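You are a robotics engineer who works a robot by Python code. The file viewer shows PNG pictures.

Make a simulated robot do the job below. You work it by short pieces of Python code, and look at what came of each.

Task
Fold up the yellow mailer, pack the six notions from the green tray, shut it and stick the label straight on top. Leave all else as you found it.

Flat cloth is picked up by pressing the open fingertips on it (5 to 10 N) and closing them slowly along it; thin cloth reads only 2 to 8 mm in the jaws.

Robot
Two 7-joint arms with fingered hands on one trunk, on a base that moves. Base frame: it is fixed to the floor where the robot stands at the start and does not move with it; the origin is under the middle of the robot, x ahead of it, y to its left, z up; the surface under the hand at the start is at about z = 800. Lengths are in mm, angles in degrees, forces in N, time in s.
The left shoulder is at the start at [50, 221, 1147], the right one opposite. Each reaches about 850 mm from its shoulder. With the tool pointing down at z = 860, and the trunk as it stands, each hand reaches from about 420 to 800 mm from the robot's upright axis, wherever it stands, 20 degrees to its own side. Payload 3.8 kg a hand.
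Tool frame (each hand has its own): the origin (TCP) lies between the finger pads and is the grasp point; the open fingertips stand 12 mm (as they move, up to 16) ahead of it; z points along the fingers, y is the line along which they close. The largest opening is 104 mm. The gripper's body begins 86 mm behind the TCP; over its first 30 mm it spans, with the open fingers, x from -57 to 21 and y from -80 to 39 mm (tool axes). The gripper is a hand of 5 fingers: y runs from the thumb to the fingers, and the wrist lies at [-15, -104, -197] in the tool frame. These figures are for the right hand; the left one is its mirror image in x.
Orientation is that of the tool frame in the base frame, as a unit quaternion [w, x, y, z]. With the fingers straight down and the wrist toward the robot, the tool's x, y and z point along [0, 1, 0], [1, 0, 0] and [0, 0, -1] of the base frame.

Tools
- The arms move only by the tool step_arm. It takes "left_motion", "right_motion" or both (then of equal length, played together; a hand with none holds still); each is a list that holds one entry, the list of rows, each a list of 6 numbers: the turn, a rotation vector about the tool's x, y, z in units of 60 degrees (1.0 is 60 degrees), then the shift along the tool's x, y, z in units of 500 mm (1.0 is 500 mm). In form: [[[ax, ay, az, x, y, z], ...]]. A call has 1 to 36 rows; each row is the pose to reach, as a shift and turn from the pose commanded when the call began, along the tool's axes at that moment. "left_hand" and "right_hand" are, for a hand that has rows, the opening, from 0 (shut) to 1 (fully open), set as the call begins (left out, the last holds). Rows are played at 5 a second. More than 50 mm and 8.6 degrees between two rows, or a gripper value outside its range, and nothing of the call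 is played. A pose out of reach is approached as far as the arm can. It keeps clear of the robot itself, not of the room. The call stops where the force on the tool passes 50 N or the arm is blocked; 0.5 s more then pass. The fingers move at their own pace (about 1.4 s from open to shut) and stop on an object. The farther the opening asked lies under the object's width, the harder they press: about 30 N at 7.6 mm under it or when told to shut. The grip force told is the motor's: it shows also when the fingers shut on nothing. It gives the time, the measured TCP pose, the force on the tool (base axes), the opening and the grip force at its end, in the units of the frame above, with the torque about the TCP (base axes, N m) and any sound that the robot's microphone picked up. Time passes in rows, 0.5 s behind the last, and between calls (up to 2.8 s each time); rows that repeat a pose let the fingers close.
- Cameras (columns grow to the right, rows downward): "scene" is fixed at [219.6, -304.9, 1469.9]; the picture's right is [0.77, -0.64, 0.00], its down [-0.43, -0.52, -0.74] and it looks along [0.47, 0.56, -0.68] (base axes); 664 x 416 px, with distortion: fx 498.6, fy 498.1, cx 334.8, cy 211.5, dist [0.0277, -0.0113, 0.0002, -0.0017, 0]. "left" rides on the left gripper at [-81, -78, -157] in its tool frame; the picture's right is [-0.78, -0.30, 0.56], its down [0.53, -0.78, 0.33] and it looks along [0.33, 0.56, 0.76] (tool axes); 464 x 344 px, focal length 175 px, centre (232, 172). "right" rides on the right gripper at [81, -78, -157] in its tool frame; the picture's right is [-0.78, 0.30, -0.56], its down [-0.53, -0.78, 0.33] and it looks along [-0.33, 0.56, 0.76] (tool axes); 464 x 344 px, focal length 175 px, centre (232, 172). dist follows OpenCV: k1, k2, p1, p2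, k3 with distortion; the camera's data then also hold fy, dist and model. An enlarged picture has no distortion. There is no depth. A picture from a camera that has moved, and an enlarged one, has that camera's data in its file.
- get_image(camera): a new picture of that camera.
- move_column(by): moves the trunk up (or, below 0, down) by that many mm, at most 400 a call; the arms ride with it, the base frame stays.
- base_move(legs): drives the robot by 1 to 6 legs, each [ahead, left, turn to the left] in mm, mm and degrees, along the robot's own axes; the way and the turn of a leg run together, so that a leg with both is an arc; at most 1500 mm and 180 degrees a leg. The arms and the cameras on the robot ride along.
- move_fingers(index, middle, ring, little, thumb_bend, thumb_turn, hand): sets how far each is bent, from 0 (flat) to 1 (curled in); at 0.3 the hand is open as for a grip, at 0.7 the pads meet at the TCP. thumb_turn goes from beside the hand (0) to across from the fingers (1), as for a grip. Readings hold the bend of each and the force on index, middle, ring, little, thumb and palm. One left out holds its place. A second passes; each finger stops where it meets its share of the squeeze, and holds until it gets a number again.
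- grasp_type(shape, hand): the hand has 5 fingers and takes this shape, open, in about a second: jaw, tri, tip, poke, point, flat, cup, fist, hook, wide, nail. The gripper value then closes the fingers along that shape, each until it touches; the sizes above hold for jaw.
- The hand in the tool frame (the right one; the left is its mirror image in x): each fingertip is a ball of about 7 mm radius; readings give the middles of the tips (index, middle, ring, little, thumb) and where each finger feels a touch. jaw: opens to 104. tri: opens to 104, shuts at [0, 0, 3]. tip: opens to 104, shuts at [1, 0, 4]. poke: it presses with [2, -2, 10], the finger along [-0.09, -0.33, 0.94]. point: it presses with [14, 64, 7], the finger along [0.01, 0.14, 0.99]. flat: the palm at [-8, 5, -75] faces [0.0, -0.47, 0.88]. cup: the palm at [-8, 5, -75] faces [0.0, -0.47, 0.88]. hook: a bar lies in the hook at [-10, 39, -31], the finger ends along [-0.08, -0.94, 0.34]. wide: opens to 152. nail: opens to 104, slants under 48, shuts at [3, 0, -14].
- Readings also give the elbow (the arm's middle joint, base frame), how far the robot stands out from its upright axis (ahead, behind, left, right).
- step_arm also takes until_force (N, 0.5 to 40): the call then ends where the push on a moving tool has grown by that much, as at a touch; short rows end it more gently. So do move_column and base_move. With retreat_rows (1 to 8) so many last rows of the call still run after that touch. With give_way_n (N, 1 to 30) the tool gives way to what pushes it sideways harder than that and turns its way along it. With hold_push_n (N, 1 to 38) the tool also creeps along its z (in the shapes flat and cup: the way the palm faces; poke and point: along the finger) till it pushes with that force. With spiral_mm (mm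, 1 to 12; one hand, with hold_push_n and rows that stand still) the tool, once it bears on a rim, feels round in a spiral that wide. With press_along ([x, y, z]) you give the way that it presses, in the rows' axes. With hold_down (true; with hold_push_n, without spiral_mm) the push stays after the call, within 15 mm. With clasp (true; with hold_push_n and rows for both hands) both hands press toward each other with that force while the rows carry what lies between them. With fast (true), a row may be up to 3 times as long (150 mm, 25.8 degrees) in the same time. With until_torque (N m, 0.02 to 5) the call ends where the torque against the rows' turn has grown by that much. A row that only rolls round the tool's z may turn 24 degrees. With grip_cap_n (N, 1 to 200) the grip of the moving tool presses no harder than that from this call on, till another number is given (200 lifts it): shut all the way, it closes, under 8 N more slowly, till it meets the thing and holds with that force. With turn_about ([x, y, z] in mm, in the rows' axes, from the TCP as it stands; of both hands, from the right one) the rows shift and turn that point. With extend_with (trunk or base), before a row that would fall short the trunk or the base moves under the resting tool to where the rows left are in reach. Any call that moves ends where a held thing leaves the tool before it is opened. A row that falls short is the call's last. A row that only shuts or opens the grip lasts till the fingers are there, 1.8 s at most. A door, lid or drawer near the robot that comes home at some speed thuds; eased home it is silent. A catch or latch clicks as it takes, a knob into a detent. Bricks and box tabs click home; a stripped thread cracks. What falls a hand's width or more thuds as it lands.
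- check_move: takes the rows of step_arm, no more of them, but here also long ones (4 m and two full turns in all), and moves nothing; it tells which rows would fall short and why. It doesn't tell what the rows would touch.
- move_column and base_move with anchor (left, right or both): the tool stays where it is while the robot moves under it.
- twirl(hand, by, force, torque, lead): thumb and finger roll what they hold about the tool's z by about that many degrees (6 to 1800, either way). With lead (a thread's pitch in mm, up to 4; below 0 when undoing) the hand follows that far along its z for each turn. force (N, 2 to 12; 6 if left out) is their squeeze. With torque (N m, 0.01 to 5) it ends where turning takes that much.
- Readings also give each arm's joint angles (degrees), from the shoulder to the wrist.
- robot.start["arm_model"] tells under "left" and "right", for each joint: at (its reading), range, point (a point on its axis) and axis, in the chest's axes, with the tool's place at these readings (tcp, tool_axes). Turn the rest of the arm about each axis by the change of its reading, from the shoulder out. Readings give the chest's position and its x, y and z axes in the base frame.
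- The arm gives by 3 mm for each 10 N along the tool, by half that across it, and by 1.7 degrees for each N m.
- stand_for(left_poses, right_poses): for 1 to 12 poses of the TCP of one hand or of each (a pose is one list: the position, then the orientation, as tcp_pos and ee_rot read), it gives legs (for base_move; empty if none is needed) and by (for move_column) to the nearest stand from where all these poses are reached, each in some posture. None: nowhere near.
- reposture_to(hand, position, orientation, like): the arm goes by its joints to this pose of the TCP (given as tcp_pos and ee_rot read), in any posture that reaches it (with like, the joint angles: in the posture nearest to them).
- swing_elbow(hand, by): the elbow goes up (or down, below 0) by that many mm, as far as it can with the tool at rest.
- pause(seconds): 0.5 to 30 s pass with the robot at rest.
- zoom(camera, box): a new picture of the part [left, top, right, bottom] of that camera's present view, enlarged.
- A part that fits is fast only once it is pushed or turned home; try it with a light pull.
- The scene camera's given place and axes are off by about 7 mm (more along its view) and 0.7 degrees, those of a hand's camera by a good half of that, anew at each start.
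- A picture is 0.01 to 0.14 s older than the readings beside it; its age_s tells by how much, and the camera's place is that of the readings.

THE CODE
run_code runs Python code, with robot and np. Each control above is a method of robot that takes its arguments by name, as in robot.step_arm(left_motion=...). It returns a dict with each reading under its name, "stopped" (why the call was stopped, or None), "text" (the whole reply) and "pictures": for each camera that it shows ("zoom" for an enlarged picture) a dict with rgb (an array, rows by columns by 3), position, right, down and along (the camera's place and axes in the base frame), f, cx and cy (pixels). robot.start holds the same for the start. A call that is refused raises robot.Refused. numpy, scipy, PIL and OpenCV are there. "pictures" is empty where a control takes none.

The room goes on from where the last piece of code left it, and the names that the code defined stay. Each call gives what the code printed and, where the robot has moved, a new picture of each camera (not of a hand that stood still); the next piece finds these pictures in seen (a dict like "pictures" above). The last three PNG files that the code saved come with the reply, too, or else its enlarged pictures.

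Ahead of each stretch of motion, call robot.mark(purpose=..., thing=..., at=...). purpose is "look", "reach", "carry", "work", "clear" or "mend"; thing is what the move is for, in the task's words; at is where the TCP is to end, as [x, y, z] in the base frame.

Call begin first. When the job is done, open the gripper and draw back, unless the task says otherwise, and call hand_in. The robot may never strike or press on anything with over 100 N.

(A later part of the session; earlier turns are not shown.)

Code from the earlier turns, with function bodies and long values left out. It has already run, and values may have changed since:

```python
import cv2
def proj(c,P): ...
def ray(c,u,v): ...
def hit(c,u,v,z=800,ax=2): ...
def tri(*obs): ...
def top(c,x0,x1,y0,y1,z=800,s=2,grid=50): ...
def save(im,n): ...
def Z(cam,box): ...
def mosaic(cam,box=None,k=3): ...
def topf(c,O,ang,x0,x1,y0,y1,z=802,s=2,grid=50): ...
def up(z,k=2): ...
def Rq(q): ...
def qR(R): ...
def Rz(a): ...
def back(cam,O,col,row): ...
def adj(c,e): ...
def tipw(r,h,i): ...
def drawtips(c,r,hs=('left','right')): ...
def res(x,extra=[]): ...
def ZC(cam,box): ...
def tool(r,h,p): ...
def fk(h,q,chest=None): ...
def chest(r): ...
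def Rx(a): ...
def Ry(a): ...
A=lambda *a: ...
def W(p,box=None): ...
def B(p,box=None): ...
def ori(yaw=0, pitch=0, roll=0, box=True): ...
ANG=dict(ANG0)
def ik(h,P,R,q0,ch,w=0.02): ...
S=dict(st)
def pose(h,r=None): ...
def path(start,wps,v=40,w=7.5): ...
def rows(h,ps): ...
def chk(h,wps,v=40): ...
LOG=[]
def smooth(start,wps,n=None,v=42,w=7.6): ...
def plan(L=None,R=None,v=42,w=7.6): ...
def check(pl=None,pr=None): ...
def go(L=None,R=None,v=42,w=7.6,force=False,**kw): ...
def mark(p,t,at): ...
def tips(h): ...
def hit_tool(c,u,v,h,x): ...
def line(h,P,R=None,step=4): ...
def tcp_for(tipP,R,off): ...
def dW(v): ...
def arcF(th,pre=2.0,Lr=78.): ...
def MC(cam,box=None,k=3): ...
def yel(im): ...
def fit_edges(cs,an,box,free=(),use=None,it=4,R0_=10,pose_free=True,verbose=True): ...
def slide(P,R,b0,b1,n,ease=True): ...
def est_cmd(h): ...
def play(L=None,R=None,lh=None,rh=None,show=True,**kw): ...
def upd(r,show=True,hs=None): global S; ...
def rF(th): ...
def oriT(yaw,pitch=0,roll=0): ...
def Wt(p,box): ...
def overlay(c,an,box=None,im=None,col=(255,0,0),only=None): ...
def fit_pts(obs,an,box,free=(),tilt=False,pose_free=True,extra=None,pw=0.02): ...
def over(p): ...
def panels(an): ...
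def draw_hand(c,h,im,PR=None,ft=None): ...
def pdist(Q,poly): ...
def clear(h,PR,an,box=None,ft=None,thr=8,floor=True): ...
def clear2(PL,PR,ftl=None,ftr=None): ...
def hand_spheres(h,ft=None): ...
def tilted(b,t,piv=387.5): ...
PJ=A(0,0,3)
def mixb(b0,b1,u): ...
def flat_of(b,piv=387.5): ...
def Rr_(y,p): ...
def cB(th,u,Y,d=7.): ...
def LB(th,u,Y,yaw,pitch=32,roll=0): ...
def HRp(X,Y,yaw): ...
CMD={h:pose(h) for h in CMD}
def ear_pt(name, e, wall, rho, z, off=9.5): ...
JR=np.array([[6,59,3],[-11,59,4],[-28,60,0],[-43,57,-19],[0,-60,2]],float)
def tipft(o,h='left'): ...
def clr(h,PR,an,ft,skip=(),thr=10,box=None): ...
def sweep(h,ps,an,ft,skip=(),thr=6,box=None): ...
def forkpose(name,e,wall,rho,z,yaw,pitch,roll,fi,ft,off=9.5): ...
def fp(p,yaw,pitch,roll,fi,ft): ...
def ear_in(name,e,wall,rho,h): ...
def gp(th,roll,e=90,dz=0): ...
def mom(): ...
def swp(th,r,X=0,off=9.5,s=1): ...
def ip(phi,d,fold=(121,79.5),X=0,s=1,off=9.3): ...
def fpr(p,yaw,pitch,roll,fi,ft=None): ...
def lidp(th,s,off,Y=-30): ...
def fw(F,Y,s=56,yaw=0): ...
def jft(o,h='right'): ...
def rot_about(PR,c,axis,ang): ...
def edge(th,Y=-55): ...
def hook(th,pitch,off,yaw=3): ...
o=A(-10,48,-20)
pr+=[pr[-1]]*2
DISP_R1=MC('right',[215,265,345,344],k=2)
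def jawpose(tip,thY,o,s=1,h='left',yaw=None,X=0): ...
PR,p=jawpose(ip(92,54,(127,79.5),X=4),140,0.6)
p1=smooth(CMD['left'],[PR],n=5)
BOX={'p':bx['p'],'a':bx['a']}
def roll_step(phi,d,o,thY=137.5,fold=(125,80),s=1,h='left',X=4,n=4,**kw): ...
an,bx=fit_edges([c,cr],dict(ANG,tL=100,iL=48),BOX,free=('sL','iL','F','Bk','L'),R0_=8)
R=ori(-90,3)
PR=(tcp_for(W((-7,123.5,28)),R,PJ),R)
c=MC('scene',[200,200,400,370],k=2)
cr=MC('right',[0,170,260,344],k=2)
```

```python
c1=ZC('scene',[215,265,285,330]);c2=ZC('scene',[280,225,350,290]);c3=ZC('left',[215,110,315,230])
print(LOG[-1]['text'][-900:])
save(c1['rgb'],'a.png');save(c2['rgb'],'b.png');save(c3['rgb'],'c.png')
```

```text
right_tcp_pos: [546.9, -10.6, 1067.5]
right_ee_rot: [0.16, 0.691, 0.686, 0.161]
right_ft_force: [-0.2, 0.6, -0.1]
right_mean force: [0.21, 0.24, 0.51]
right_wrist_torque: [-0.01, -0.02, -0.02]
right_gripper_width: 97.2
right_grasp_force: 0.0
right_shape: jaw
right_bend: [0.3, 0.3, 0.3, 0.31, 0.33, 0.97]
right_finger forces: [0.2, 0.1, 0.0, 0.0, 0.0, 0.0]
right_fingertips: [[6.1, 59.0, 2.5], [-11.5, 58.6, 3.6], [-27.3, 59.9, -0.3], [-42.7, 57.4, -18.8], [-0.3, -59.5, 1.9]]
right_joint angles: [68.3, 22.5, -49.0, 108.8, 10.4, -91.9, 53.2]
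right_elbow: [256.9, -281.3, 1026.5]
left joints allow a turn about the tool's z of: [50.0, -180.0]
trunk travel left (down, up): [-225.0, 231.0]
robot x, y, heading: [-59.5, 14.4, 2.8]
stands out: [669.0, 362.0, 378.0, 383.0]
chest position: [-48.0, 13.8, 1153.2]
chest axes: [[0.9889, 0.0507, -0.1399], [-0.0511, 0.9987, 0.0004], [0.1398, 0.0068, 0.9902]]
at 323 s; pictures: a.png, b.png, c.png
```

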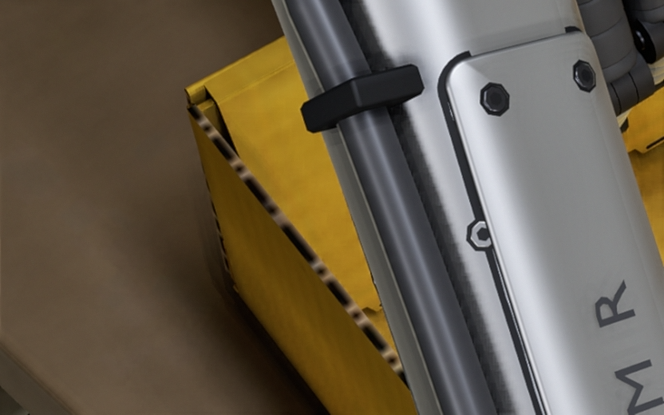

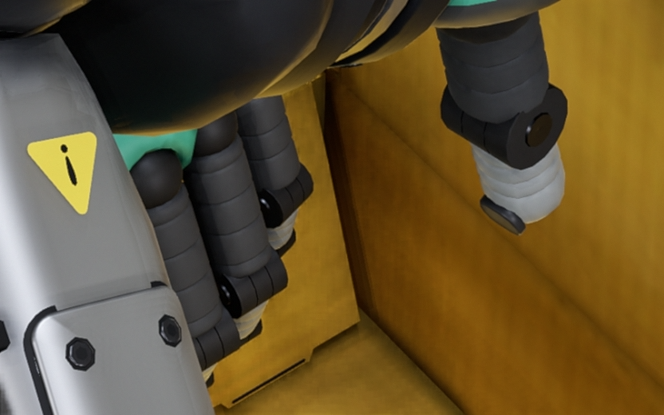

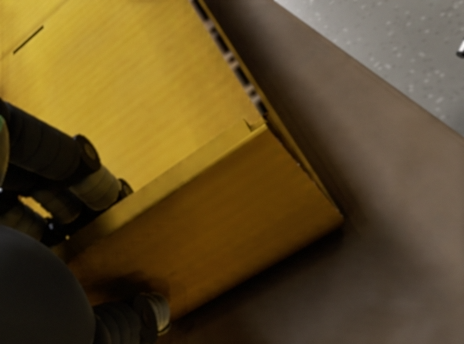

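```python
r=play(L=[CMD['left']],lh=0,grip_cap_n=4);print(tips('left'))
R=ori(-90,-7);PR=(tcp_for(W((-8,120.5,15.5)),R,PJ),R)
print(clr('left',PR,dict(ANG,sL=89,tL=115,iL=54,Bk=89),np.array(S['left_fingertips']),thr=6))
r=play(L=smooth(CMD['left'],[PR],n=4));print(tips('left'))
r=play(L=[PR]*8,lh=0,grip_cap_n=200);print(tips('left'),S['left_grasp_force'])
c1=ZC('scene',[215,225,350,330]);save(c1['rgb'],'a.png')
```

```text
t 325.5 stopped: None
  left box [-6.1, 122.4, 33.8] F [0.7, -1.6, 4.7] w 20.0 ff [5.2, 5.5, 0.9, 0.0, 7.7, 0.0] q [55, 20, -28, 66, 74, -94, -74]
[[-11.9 105.9  31. ]
 [  5.3 105.9  32.8]
 [ 20.6 106.2  36.9]
 [ 35.7 108.8  47.8]
 [ -4.9 140.4  30.1]]
{'t0-base': 3, 't1-base': 5, 'f0-eFL': 3, 't0-eFL': -6, 't1-eFL': 2, 'f1-eBL': 1, 't1-eBL': -3, 'f2-eBL': 1, 't2-eBL': -9, 'f3-eBL': 4, 't3-eBL': -5, 'th-sL': -2, 'tt-sL': 1, 'th-tL': -2, 't0-iL': -5, 't1-iL': -4, 't2-iL': -3, 't3-iL': -1, 'th-iL': 5, 't0-floor': 6}
t 326.8 stopped: None
  left box [-7.8, 117.4, 22.7] F [1.1, -1.2, 9.0] w 22.1 ff [3.9, 4.3, 0.1, 0.1, 5.0, 0.1] q [56, 19, -33, 68, 67, -94, -70]
   left off last row by [ 0.  -2.4  1.5] 0.6
[[-13.8 100.3  16.1]
 [  2.5 100.5  17.3]
 [ 20.4  99.4  21.7]
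 [ 34.6  99.2  34. ]
 [ -6.7 139.6  22.7]]
t 328.6 stopped: None
  left box [-4.9, 125.0, 18.2] F [2.4, 5.0, 6.9] w 13.3 ff [11.8, 4.8, 1.5, 0.1, 22.5, 0.0] q [56, 19, -34, 68, 66, -94, -70]
   left off last row by [ 2.7  4.2 -2.2] 0.5
[[-11.4 115.3  15. ]
 [  5.4 114.8  14.7]
 [ 22.7 113.9  17.4]
 [ 37.1 108.8  29.5]
 [ -5.7 134.7  18.2]] 29.6
at 329 s; pictures: scene, left, a.png
```

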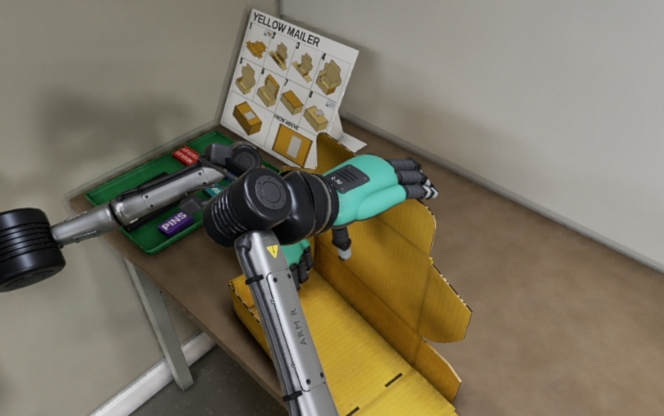

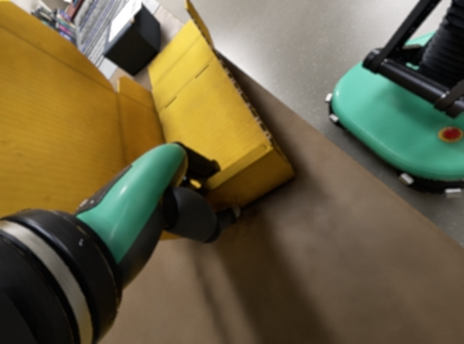

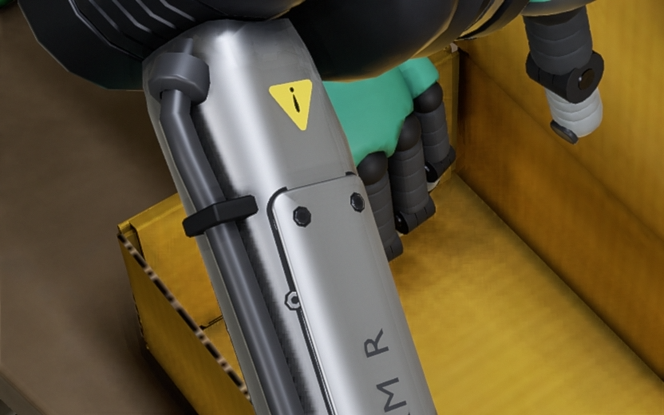

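```python
print([k for k in LOG[-1] if not k.startswith(('left_','right_'))])
print(set(k for r in LOG for k in r if not k.startswith(('left_','right_'))))
c1=ZC('scene',[230,270,290,320]);c2=ZC('right',[0,190,110,300]);save(c1['rgb'],'a.png');save(c2['rgb'],'b.png')
```

```text
['stopped', 'text', 'clock', "left joints allow a turn about the tool's z of", 'trunk travel left (down, up)', 'robot x, y, heading', 'stands out', 'chest position', 'chest axes']
{'text', 'stopped in row 6 (left hand)', 'chest axes', 'stopped in row 9 (right hand)', 'chest position', 'clock', "left joints allow a turn about the tool's z of", 'robot x, y, heading', 'stopped in row 11 (right hand)', 'stopped in row 7 (right hand)', 'stopped', 'stands out', 'trunk travel left (down, up)', "right joints allow a turn about the tool's z of"}
at 331 s; pictures: a.png, b.png
```

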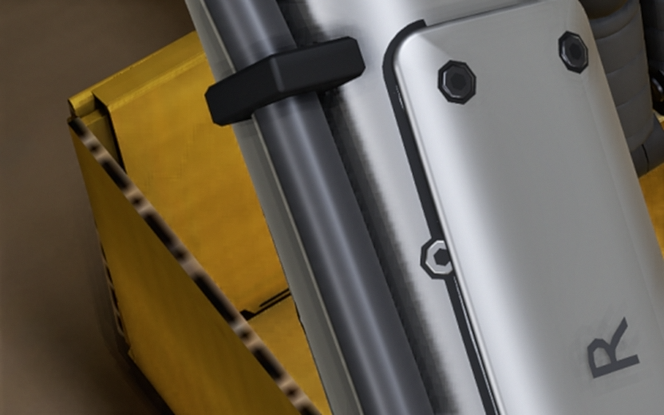

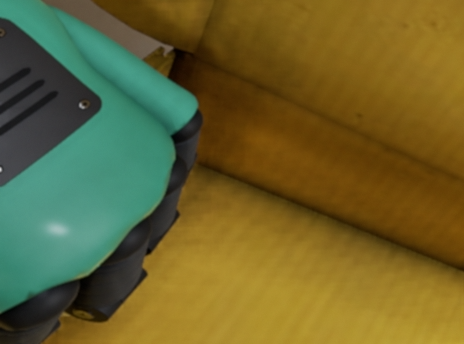

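```python
mark('work','left inner wall of the mailer, tabs pressed home',pose('left')[0])
r=play(L=[CMD['left']]*7,hold_push_n=20);print(tips('left'),S['left_grasp_force'],S['left_touch'],S['left_wrist_torque'])
c1=ZC('scene',[230,270,290,320]);c3=ZC('left',[205,130,305,240]);save(c1['rgb'],'a.png');save(c3['rgb'],'b.png')
```

```text
t 332.3 stopped: None
  left box [-7.3, 123.2, 16.7] F [-2.2, 3.8, 20.5] w 13.9 ff [14.7, 5.5, 2.5, 0.0, 27.2, 0.0] q [56, 19, -34, 67, 66, -93, -70]
   left off last row by [-1.7 -1.4 -5.6] 0.4
[[-10.7 114.8  13.7]
 [  2.5 112.6  14.7]
 [ 21.1 113.6  17. ]
 [ 34.8 107.6  27.8]
 [ -7.6 131.3  17.8]] 30.2 [[-4.2, 5.2, 2.2], [10.6, 5.4, 2.3], [27.5, 4.6, -0.9], None, [0.3, -4.8, -0.3]] [-0.06, 0.0, -0.06]
at 332 s; pictures: scene, a.png, b.png
```

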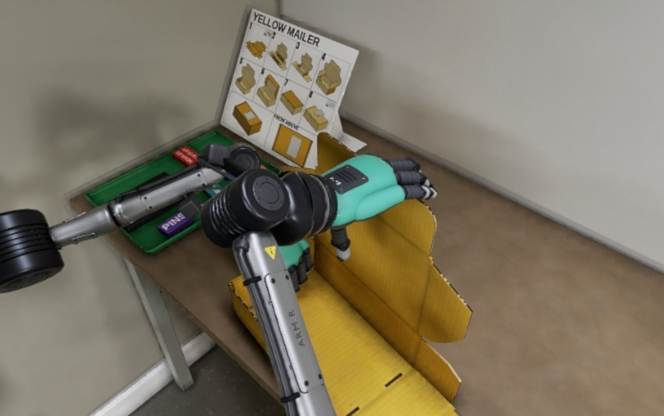

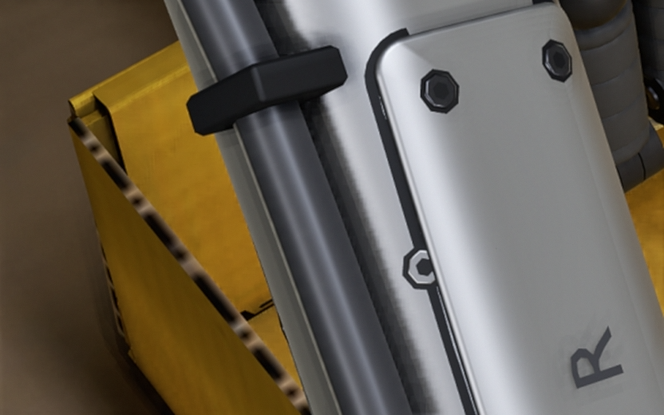

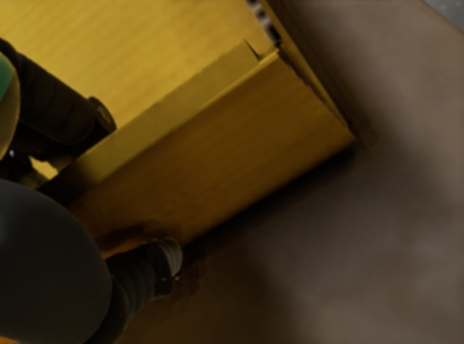

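```python
P,R=pose('left');pc=B(P+R@A(0,0,2));print(pc,B(CMD['left'][0]))
ps=[]
for p in(-6,-2,2,6,9):
    R=ori(-90,p);ps.append((tcp_for(W((-7,124.3,15)),R,A(0,0,2)),R))
r=play(L=ps+[ps[-1]]*4);print(tips('left'),S['left_grasp_force'],S['left_touch'],S['left_wrist_torque'])
c1=ZC('scene',[230,270,290,320]);c3=ZC('left',[205,130,305,240]);save(c1['rgb'],'a.png');save(c3['rgb'],'b.png')
```

```text
[ -7.31538639 123.43608203  14.71456555] [ -6.98390719 122.98594539  10.66166759]
t 334.4 stopped: None
  left box [-7.6, 125.0, 17.1] F [-1.3, 1.2, 8.1] w 13.8 ff [13.3, 6.2, 5.3, 0.5, 25.9, 0.1] q [53, 20, -25, 63, 77, -92, -79]
   left off last row by [-0.4 -0.  -2.3] 0.5
[[-10.2 114.4  16.2]
 [  3.1 114.2  17.1]
 [ 19.8 114.2  17.8]
 [ 34.6 113.   31.9]
 [ -6.2 131.7  16.2]] 29.8 [[-3.6, 6.0, 2.0], [10.4, 7.6, 1.1], [28.5, 6.9, -0.3], [42.1, 9.4, -13.2], [1.1, -3.2, 0.3]] [0.04, -0.03, -0.17]
at 334 s; pictures: scene, left, a.png, b.png
```

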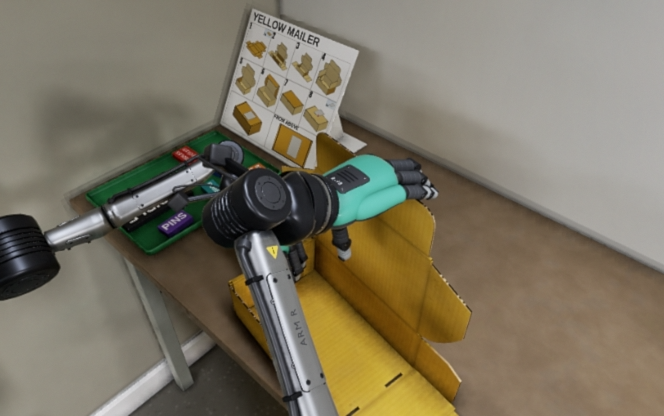

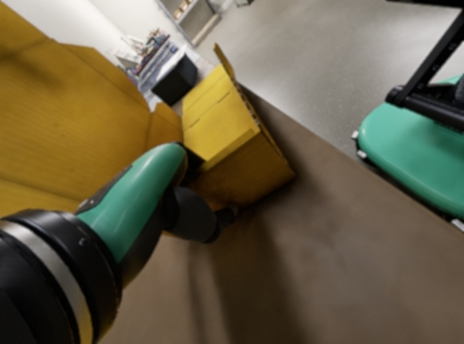

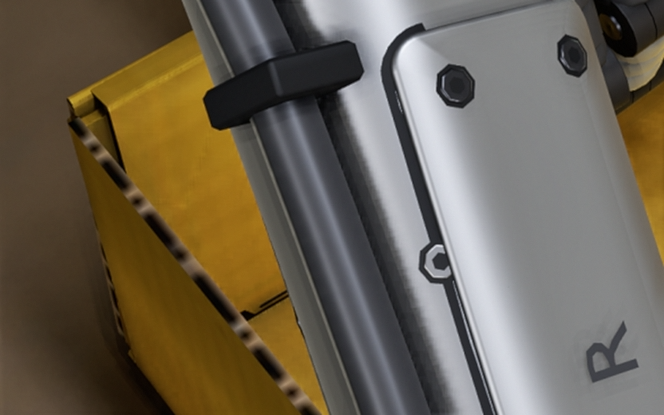

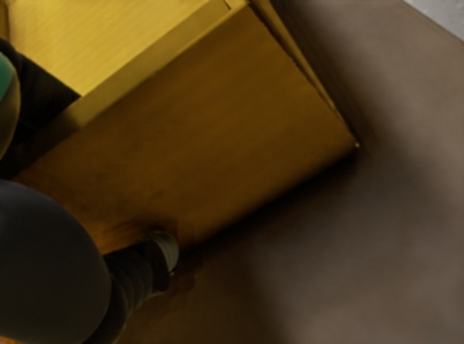

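```python
P,R=CMD['right']
wp=[(P+dW((12,0,12)),R),(P+dW((8,-3,52)),R),(W((-15,-62,318)),ori(18,18)),(W((-35,-75,215)),ori(42,8)),(W((-12,-70,120)),ori(58,1))]
pr=smooth(CMD['right'],wp,v=36);A_=dict(ANG,Bk=89,L=1,sL=90,tL=100,iL=80)
print(len(pr),sweep('right',pr[1:],A_,JR,thr=10),min(clear2(pose('left'),p,None,JR)[2] for p in pr),check(None,pr))
mark('clear','lid of the mailer',pr[-1][0])
r=play(R=pr,show='both')
c=MC('scene',[100,60,560,416],k=3)
an,bx=fit_edges([c],A_,BOX,free=('sL','F','Bk','L'),R0_=8)
c1=ZC('scene',[228,235,328,320]);c2=ZC('right',[150,0,290,110])
save(overlay(c,an,bx),'s.png');save(c1['rgb'],'a.png');save(c2['rgb'],'b.png')
```

```text
12 {} 104 every row is in reach
t 337.4 stopped: None
  left box [-7.5, 124.7, 17.2] F [0.1, 1.2, 6.9] w 13.8 ff [12.0, 6.6, 5.7, 1.1, 25.9, 0.0] q [53, 20, -25, 63, 77, -93, -79]
  right box [-13.3, -69.3, 123.3] F [0.6, 0.8, -0.4] w 98.9 ff [0.1, 0.0, 0.0, 0.0, 0.0, 0.0] q [54, 31, -38, 102, 60, -80, -6]
   right off last row by [-1.3  0.7  3.3] 0.4
box [493.43  39.16  -2.65] {'sL': np.float64(89.2), 'F': np.float64(87.7), 'Bk': np.float64(85.7), 'L': np.float64(5.9)} n 311 med 0.21
at 337 s; pictures: scene, right, s.png, a.png, b.png
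```

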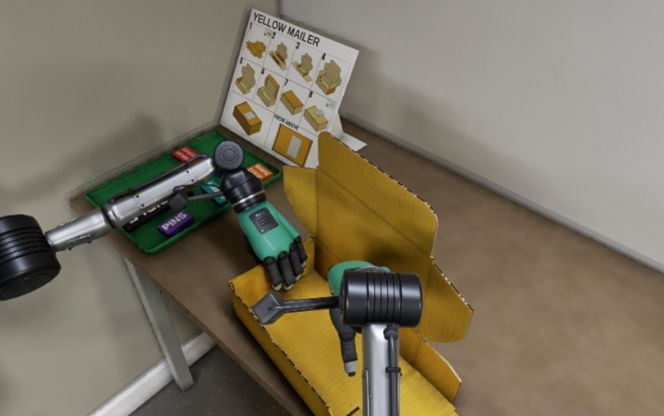

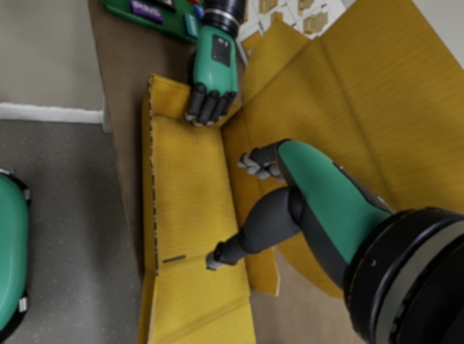

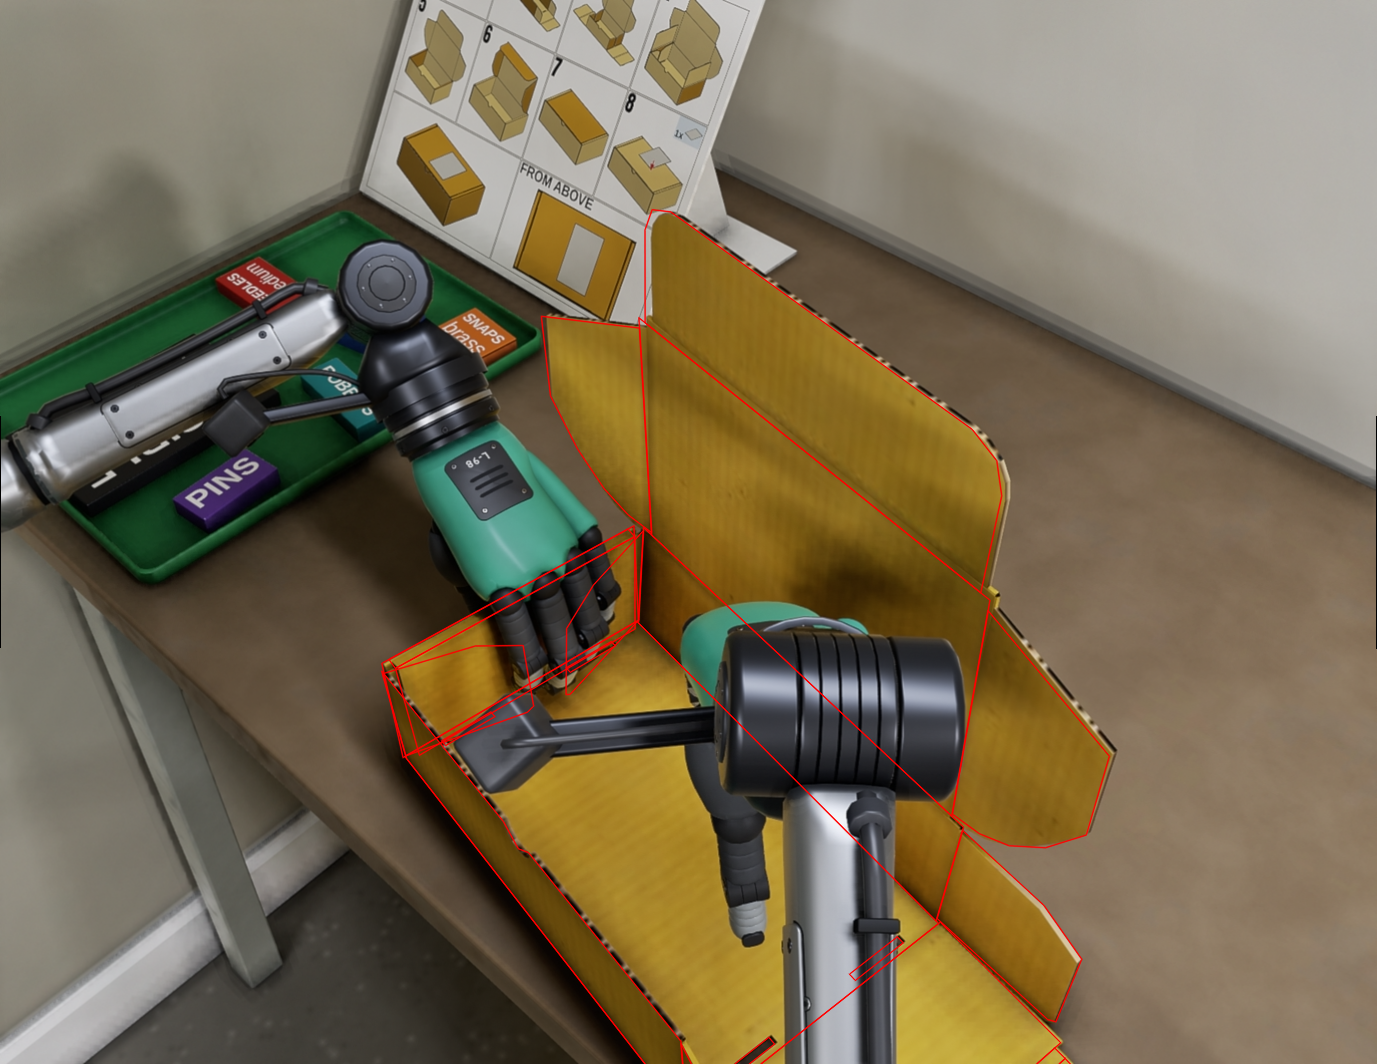

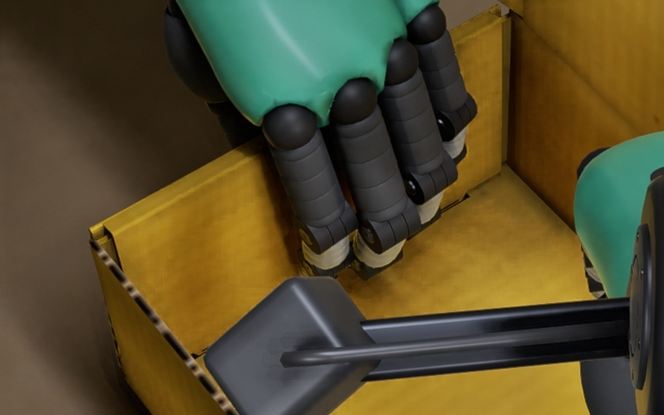

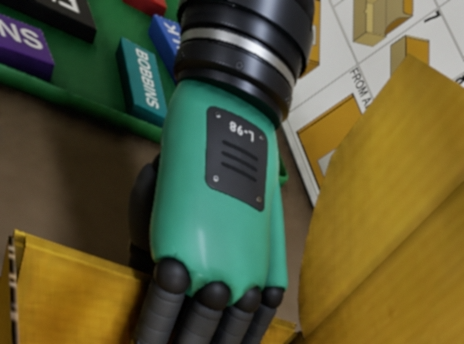

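```python
BOX={'p':bx['p'],'a':bx['a']};ANG.update(an)
c2=ZC('right',[148,90,228,150]);c1=ZC('scene',[280,250,320,275]);c3=ZC('scene',[222,268,262,293])
save(up(c2,2),'a.png');save(c1['rgb'],'b.png');save(c3['rgb'],'c.png')
```

```text
at 337 s; pictures: a.png, b.png, c.png
```

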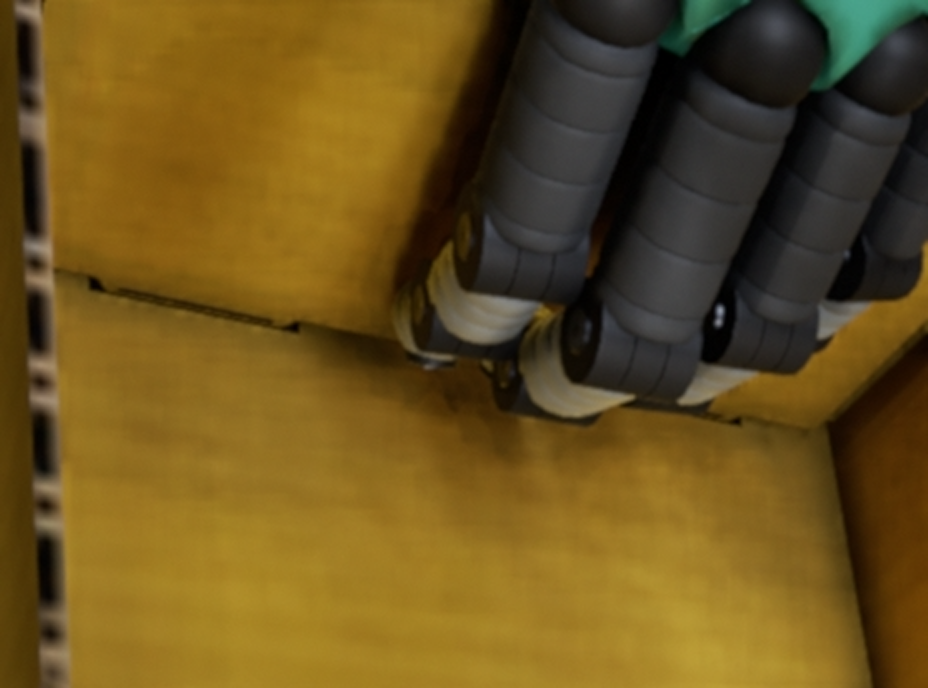

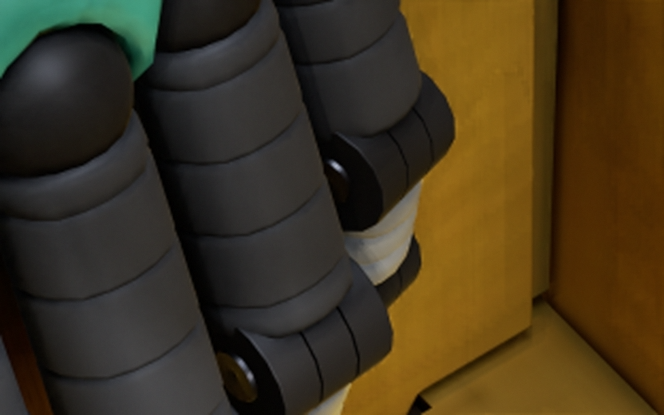

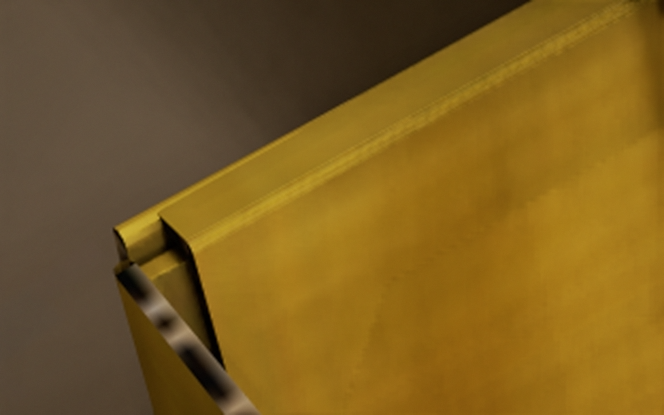

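```python
JRn=np.array(S['right_fingertips'],float);print(JRn,tips('left'))
tp=fpr((-52,123.3,96),2,10,0,0,JRn)
wp=[(W((-60,20,135)),ori(30,6)),fpr((-58,112,122),5,10,0,0,JRn),tp]
pr=smooth(CMD['right'],wp,v=32)
print(len(pr),sweep('right',pr,ANG,JRn,thr=10),[clear2(pose('left'),p,None,JRn)[2] for p in pr],clear2(pose('left'),fpr((-52,123.3,88),2,10,0,0,JRn),None,JRn),check(None,pr))
```

```text
[[  6.3  59.9   3. ]
 [-11.5  58.6   3.6]
 [-27.3  59.9  -0.3]
 [-42.7  57.4 -18.8]
 [ -0.3 -59.5   1.9]] [[ -7.4 114.6  16.3]
 [  5.9 114.3  17.2]
 [ 22.8 114.2  18.3]
 [ 37.1 113.7  31.2]
 [ -5.1 132.8  16.8]]
9 {'t0-sL': (7, 8), 't0-tL': (7, 8), 't0-iL': (8, 8)} [89, 75, 60, 48, 36, 32, 33, 31, 24] ('f0', 'f1', 25) every row is in reach
at 337 s; pictures: scene
```

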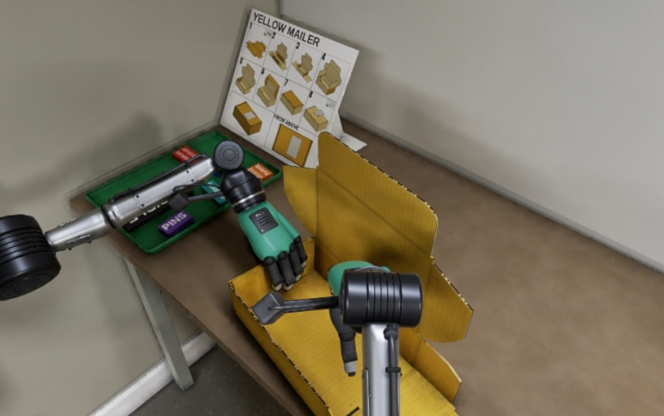

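```python
tp=fpr((-47,123.3,95),8,10,0,0,JRn)
wp=[(W((-55,20,135)),ori(34,6)),fpr((-54,112,120),11,10,0,0,JRn),tp]
pr=smooth(CMD['right'],wp,v=32);print([clear2(pose('left'),p,None,JRn)[2] for p in pr],check(None,pr))
mark('reach','top of the left inner wall',tp[0])
r=play(R=pr,show='both');print(tips('right'))
cr=ZC('right',[205,110,305,210]);A_=dict(ANG,tL=97,iL=84)
im=overlay(cr,A_,BOX,only=('sL','tL','iL','F'));t=tips('right')[0]
for z,col in((t[2],(255,0,255)),(81,(0,255,255))):
    u=proj(cr,W((t[0],t[1],z)));cv2.circle(im,(int(u[0]),int(u[1])),3,col,-1)
save(im,'r.png')
```

```text
[87, 71, 56, 43, 32, 28, 29, 26, 18] every row is in reach
t 339.6 stopped: None
  left box [-5.5, 126.0, 17.4] F [-1.4, 0.9, 7.8] w 14.1 ff [11.9, 6.5, 5.2, 0.9, 25.5, 0.1] q [53, 19, -25, 63, 77, -93, -79]
  right box [-105.5, 107.9, 84.8] F [-1.2, -0.6, -0.5] w 98.9 ff [0.0, 0.1, 0.0, 0.0, 0.1, 0.0] q [50, 2, -66, 105, -4, -100, 64]
   right off last row by [-0.5 -0.9 -2.8] 0.4
[[ -47.5  122.2   92.5]
 [ -45.6  105.1   91.9]
 [ -43.5   88.8   95.9]
 [ -47.2   72.8  113.7]
 [-163.2   99.7   72.3]]
at 340 s; pictures: scene, right, r.png
```

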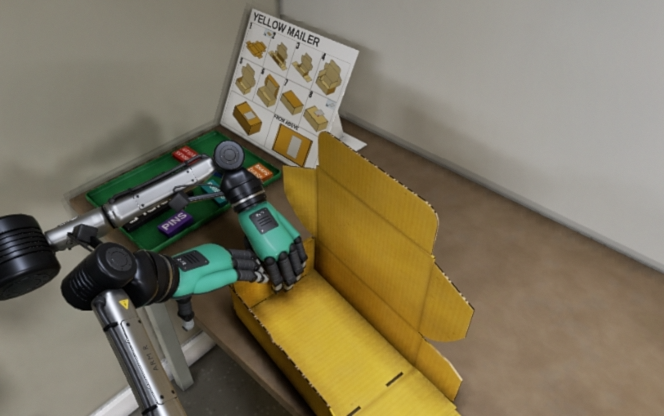

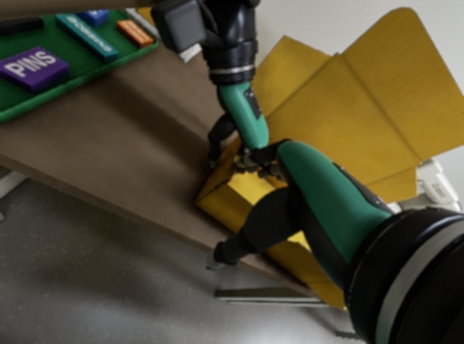

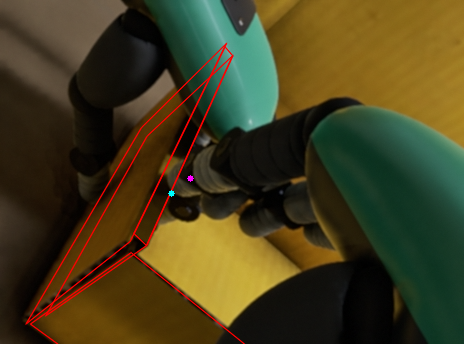

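```python
mark('work','left inner wall of the mailer, tabs pressed home',fpr((-47,124.3,89),8,10,0,0,JRn)[0])
r=play(L=[CMD['left']],lh=0,grip_cap_n=6);print(S['left_touch'])
PR=fpr((-47,124.3,90),8,10,0,0,JRn)
r=play(R=[PR]*7,hold_push_n=16,show='both');print(tips('right')[0],S['right_touch'],S['left_touch'])
c1=ZC('scene',[228,235,328,320]);save(c1['rgb'],'a.png')
```

```text
t 340.3 stopped: None
  left box [-4.4, 124.7, 16.7] F [-0.0, -2.1, 5.1] w 15.3 ff [3.5, 2.4, 2.7, 0.1, 6.9, 0.0] q [53, 19, -25, 62, 77, -92, -79]
[[-5.2, 5.0, 1.2], [10.5, 4.1, 0.9], [27.0, 4.5, -0.9], None, [0.2, -5.0, 2.9]]
t 342.2 stopped: None
  | heard: click, click
  left box [-5.2, 125.1, 15.3] F [3.2, -1.6, 2.8] w 12.2 ff [2.1, 1.5, 1.1, 0.0, 3.5, 0.0] q [53, 19, -25, 62, 77, -92, -79]
  right box [-100.8, 109.9, 73.8] F [-4.1, -1.1, 13.0] w 96.6 ff [12.2, 0.0, 0.0, 0.0, 0.0, 0.1] q [49, 2, -67, 104, -5, -96, 65]
   right off last row by [  5.3   0.4 -12.7] 0.9
[-42.2 124.3  84.5] [[4.8, 60.0, 6.2], None, None, None, None] [[-6.1, 4.6, 2.9], [11.4, 5.3, 1.0], [27.7, 5.0, -1.0], None, [0.0, -5.7, 2.9]]
at 342 s; pictures: scene, right, a.png
```

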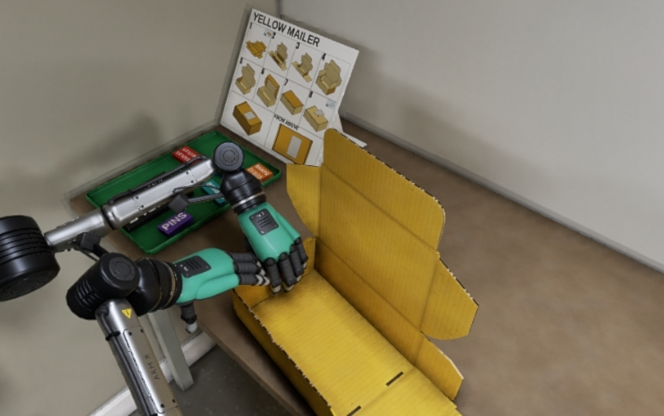

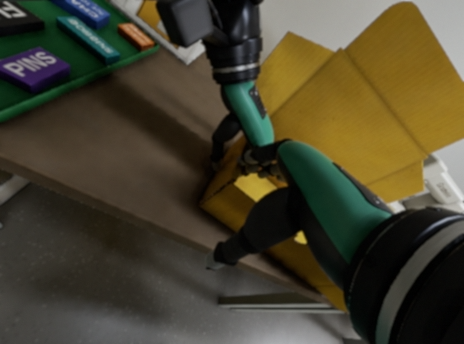

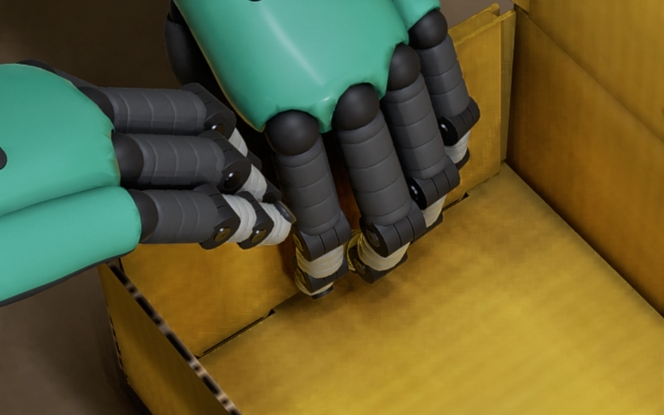

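```python
c=MC('scene',[100,60,560,416],k=3)
an,bx=fit_edges([c],dict(ANG,tL=100,iL=80),BOX,free=('F','Bk','L','eBR','wR'),R0_=8);BOX={'p':bx['p'],'a':bx['a']};ANG.update(an)
NB={'p':A(484,140,801.7),'a':-8.0}
for p in((-74,-290,0),(-76,-250,0),(-80,-128,0),(-80,128,0)):
    w=W(p,NB);print(p,np.round(w),round((391.5-0.118*w[1]-w[0])*0.993,1))
P,R=CMD['right'];o_=lambda y,p=0:Rz(NB['a']-BOX['a'])@ori(y,p)
wr=[(P+A(-3,0,45),R),(W((-70,30,135)),ori(22,6)),(W((-20,-200,125),NB),o_(62,2)),(W((35,-300,95),NB),o_(84,0))]
pr=smooth(CMD['right'],wr,v=36)
Pl,Rl=est_cmd('left');CMD['left']=(Pl,Rl);n=len(pr)
pl=[(Pl+A(0,0,0.3*k),Rl) for k in range(1,4)];pl+=slide(pl[-1][0],Rl,BOX,NB,n-3)
print(n,[clear2(a,b)[2] for a,b in zip(pl,pr)],check(pl,pr))
mark('carry','mailer, slid clear of the dispenser',pl[-1][0])
r=play(L=pl,R=pr,lh=0,grip_cap_n=200,show='both')
c=MC('scene',[100,60,560,416],k=3)
an,bx=fit_edges([c],ANG,NB,free=('F','Bk','L','eBR','eFR'),R0_=14)
save(overlay(c,an,bx),'s.png')
```

```text
box [494.99  38.69  -1.94] {'F': np.float64(87.4), 'Bk': np.float64(84.6), 'L': np.float64(4.5), 'eBR': np.float64(-0.5), 'wR': np.float64(-1.5)} n 262 med 0.29
(-74, -290, 0) [ 370. -137.  802.] 37.0
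(-76, -250, 0) [374. -97. 802.] 28.8
(-80, -128, 0) [387.  24. 802.] 1.6
(-80, 128, 0) [423. 278. 802.] -63.4
13 [14, 18, 22, 39, 66, 94, 125, 159, 195, 231, 266, 297, 323] every row is in reach
t 345.3 stopped: None
  left box [-5.6, 226.5, 15.1] F [0.9, 0.8, 0.4] w 9.5 ff [17.0, 7.2, 1.7, 0.0, 25.2, 0.0] q [61, 24, -24, 45, 79, -102, -96]
  right box [-10.9, -200.7, 92.4] F [0.4, -0.4, 0.2] w 98.1 ff [0.0, 0.0, 0.0, 0.1, 0.0, 0.0] q [50, 44, -30, 92, 83, -85, -45]
   right off last row by [ 0.4  0.5 -2.6] 0.8
box [499.38 146.26  -2.02] {'F': np.float64(87.8), 'Bk': np.float64(86.2), 'L': np.float64(1.1), 'eBR': np.float64(-348.3), 'eFR': np.float64(-15.1)} n 409 med 1.21
at 345 s; pictures: scene, right, left, s.png
```

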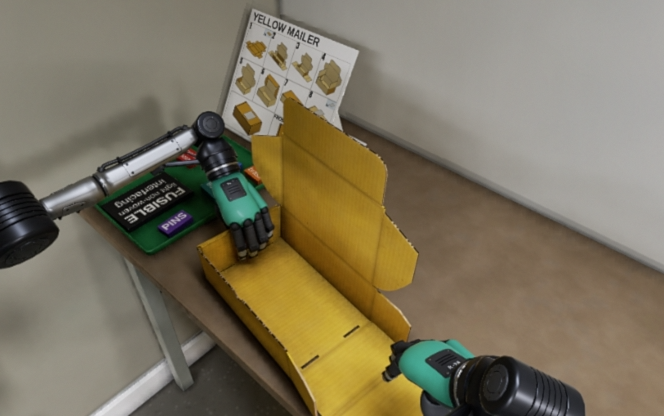

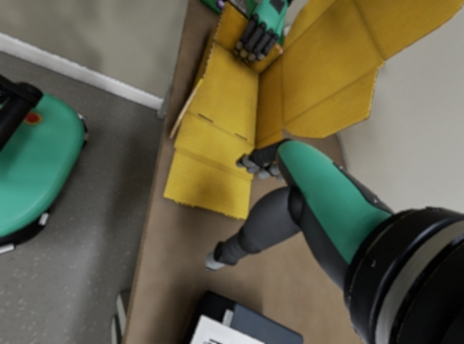

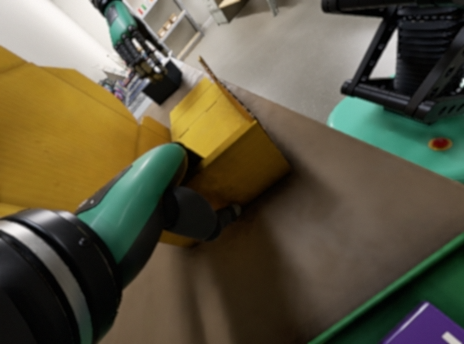

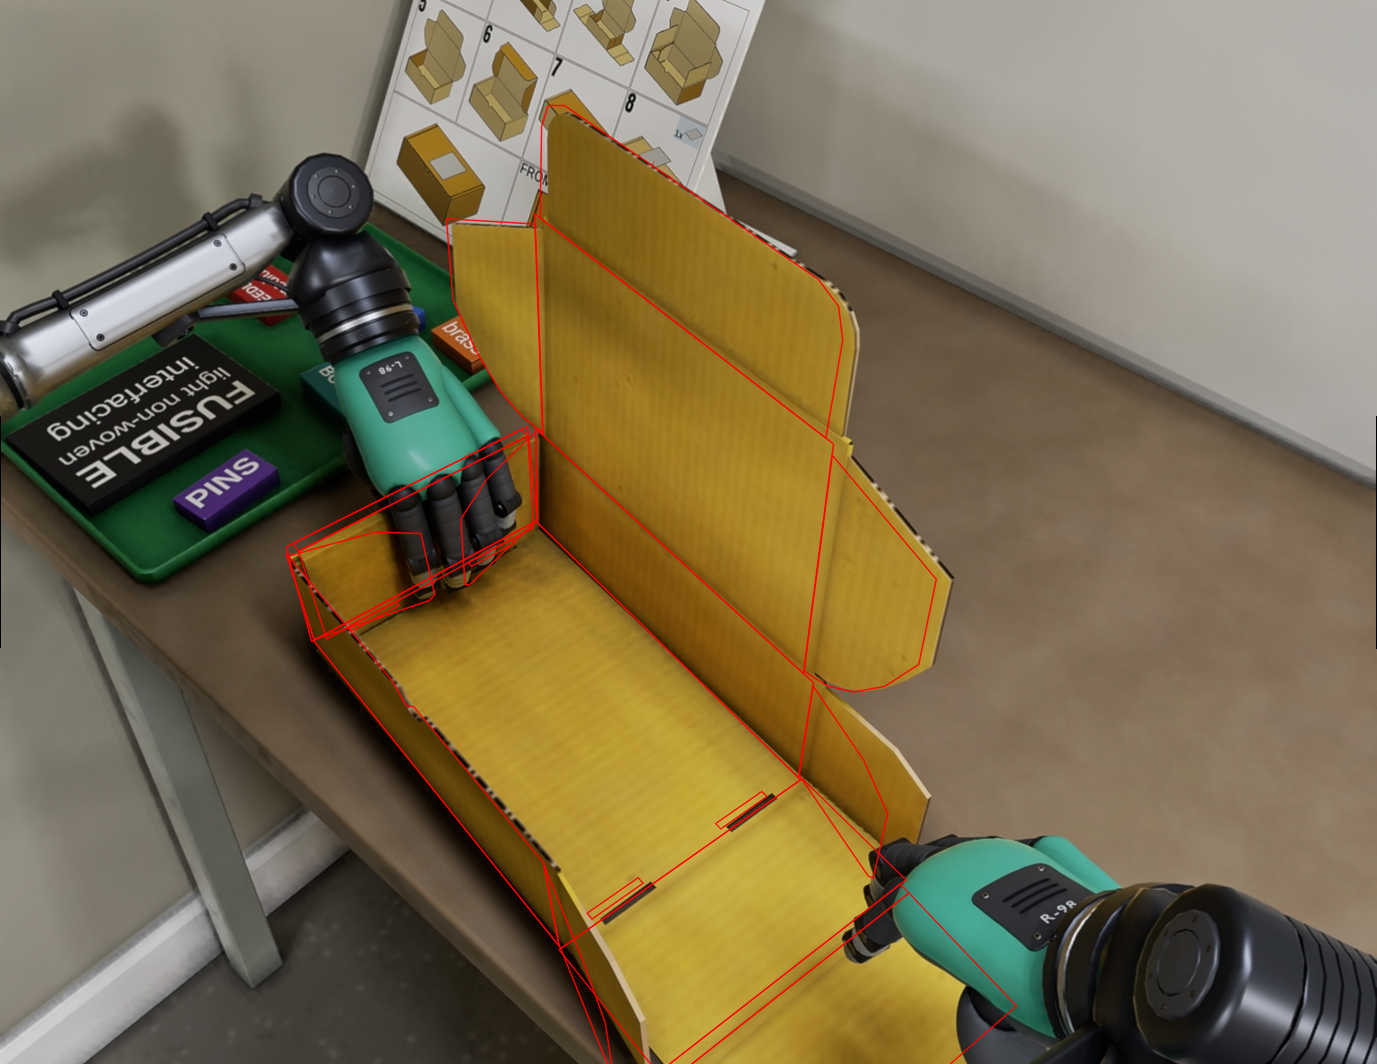

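```python
obs=[(c,'slotR1',1,772,794),(c,'slotR1',3,730,831),(c,'slotR-1',0,652,883),(c,'slotR-1',2,606,923),(c,'L',1,541,226),(c,'L',2,853,441),(c,'eBR',3,929,797),(c,'wR',5,953,577),(c,'F',1,293,563),(c,'F',5,558,868)]
an,bx=fit_pts(obs,dict(ANG),bx,free=('Bk','L','F'))
cr=MC('right',[140,0,390,344],k=2);DISP_R2=cr
an,bx=fit_edges([c,cr],an,bx,free=('F','Bk','L','eBR','eFR'),R0_=5);BOX={'p':bx['p'],'a':bx['a']};ANG.update(an)
save(overlay(cr,an,bx),'r.png');print(tips('left'),over((-74,-290,0)),over((-80,-128,0)))
```

```text
[500.4 140.2 801.7  -0.9   0.   -0. ] {'Bk': 83.9, 'L': 3.5, 'F': 88.1} res [0.3 1.2 0.8 0.7 5.4 1.8 0.2 0.8 1.4 0.9]
box [499.03 140.84  -1.03] {'F': np.float64(87.6), 'Bk': np.float64(84.4), 'L': np.float64(3.4), 'eBR': np.float64(-0.7), 'eFR': np.float64(-8.3)} n 320 med 0.22
[[-11.7 115.7  13.9]
 [  4.  114.   14. ]
 [ 22.2 113.3  17.3]
 [ 37.1 110.6  28.9]
 [ -4.3 132.1  12.7]] -10.8 -26.8
at 345 s; pictures: r.png
```

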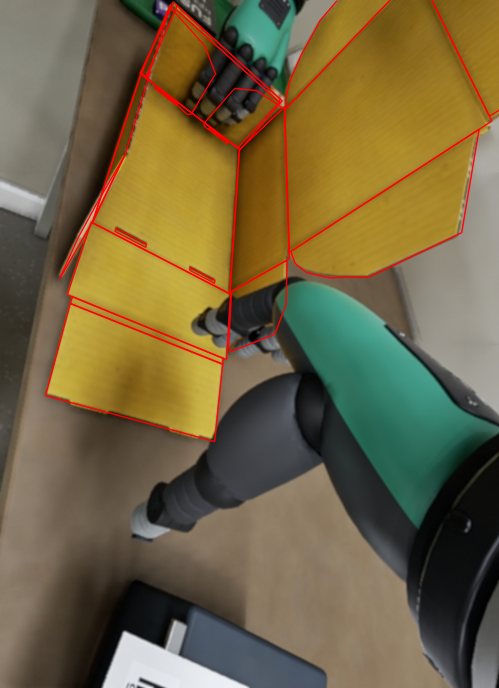

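```python
P,R=CMD['left'];pl=[]
for k in range(1,7):
    u=k/6;u=0.4*u+0.6*(3*u*u-2*u**3);pl.append((P+A(-12,0,0)*u,Rz(-5.5*u)@R))
mark('carry','mailer, right flap over the table edge',pl[-1][0])
r=play(L=pl,show='both')
g={'p':A(475,141.5,801.7),'a':-6.5}
c=MC('scene',[100,60,560,416],k=3);cr=MC('right',[140,0,390,344],k=2)
an,bx=fit_edges([c,cr],ANG,g,free=('F','Bk','L'),R0_=12);an,bx=fit_edges([c,cr],an,bx,free=('F','Bk','L','eBR','eFR'),R0_=5)
BOX={'p':bx['p'],'a':bx['a']};ANG.update(an);print(over((-74,-290,0)),over((-80,-128,0)))
save(overlay(c,an,bx),'s.png');save(overlay(cr,an,bx),'r.png')
```

```text
t 346.8 stopped: None
  left box [-16.2, 125.0, 14.1] F [1.9, 1.1, 2.9] w 9.3 ff [18.7, 7.0, 0.5, 0.0, 26.7, 0.0] q [61, 24, -25, 45, 79, -105, -100]
  right box [-16.3, -302.7, 92.1] F [0.5, -0.8, 0.0] w 98.1 ff [0.0, 0.1, 0.0, 0.0, 0.1, 0.1] q [50, 44, -30, 92, 82, -84, -45]
   left off last row by [ 0.9  0.5 -2.2] 0.5
box [482.19 140.82  -3.55] {'F': np.float64(87.7), 'Bk': np.float64(84.4), 'L': np.float64(3.1)} n 553 med 0.42
box [482.25 140.92  -3.49] {'F': np.float64(87.6), 'Bk': np.float64(84.5), 'L': np.float64(2.9), 'eBR': np.float64(-0.9), 'eFR': np.float64(-8.2)} n 339 med 0.25
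17.7 -5.2
at 347 s; pictures: scene, left, s.png, r.png
```

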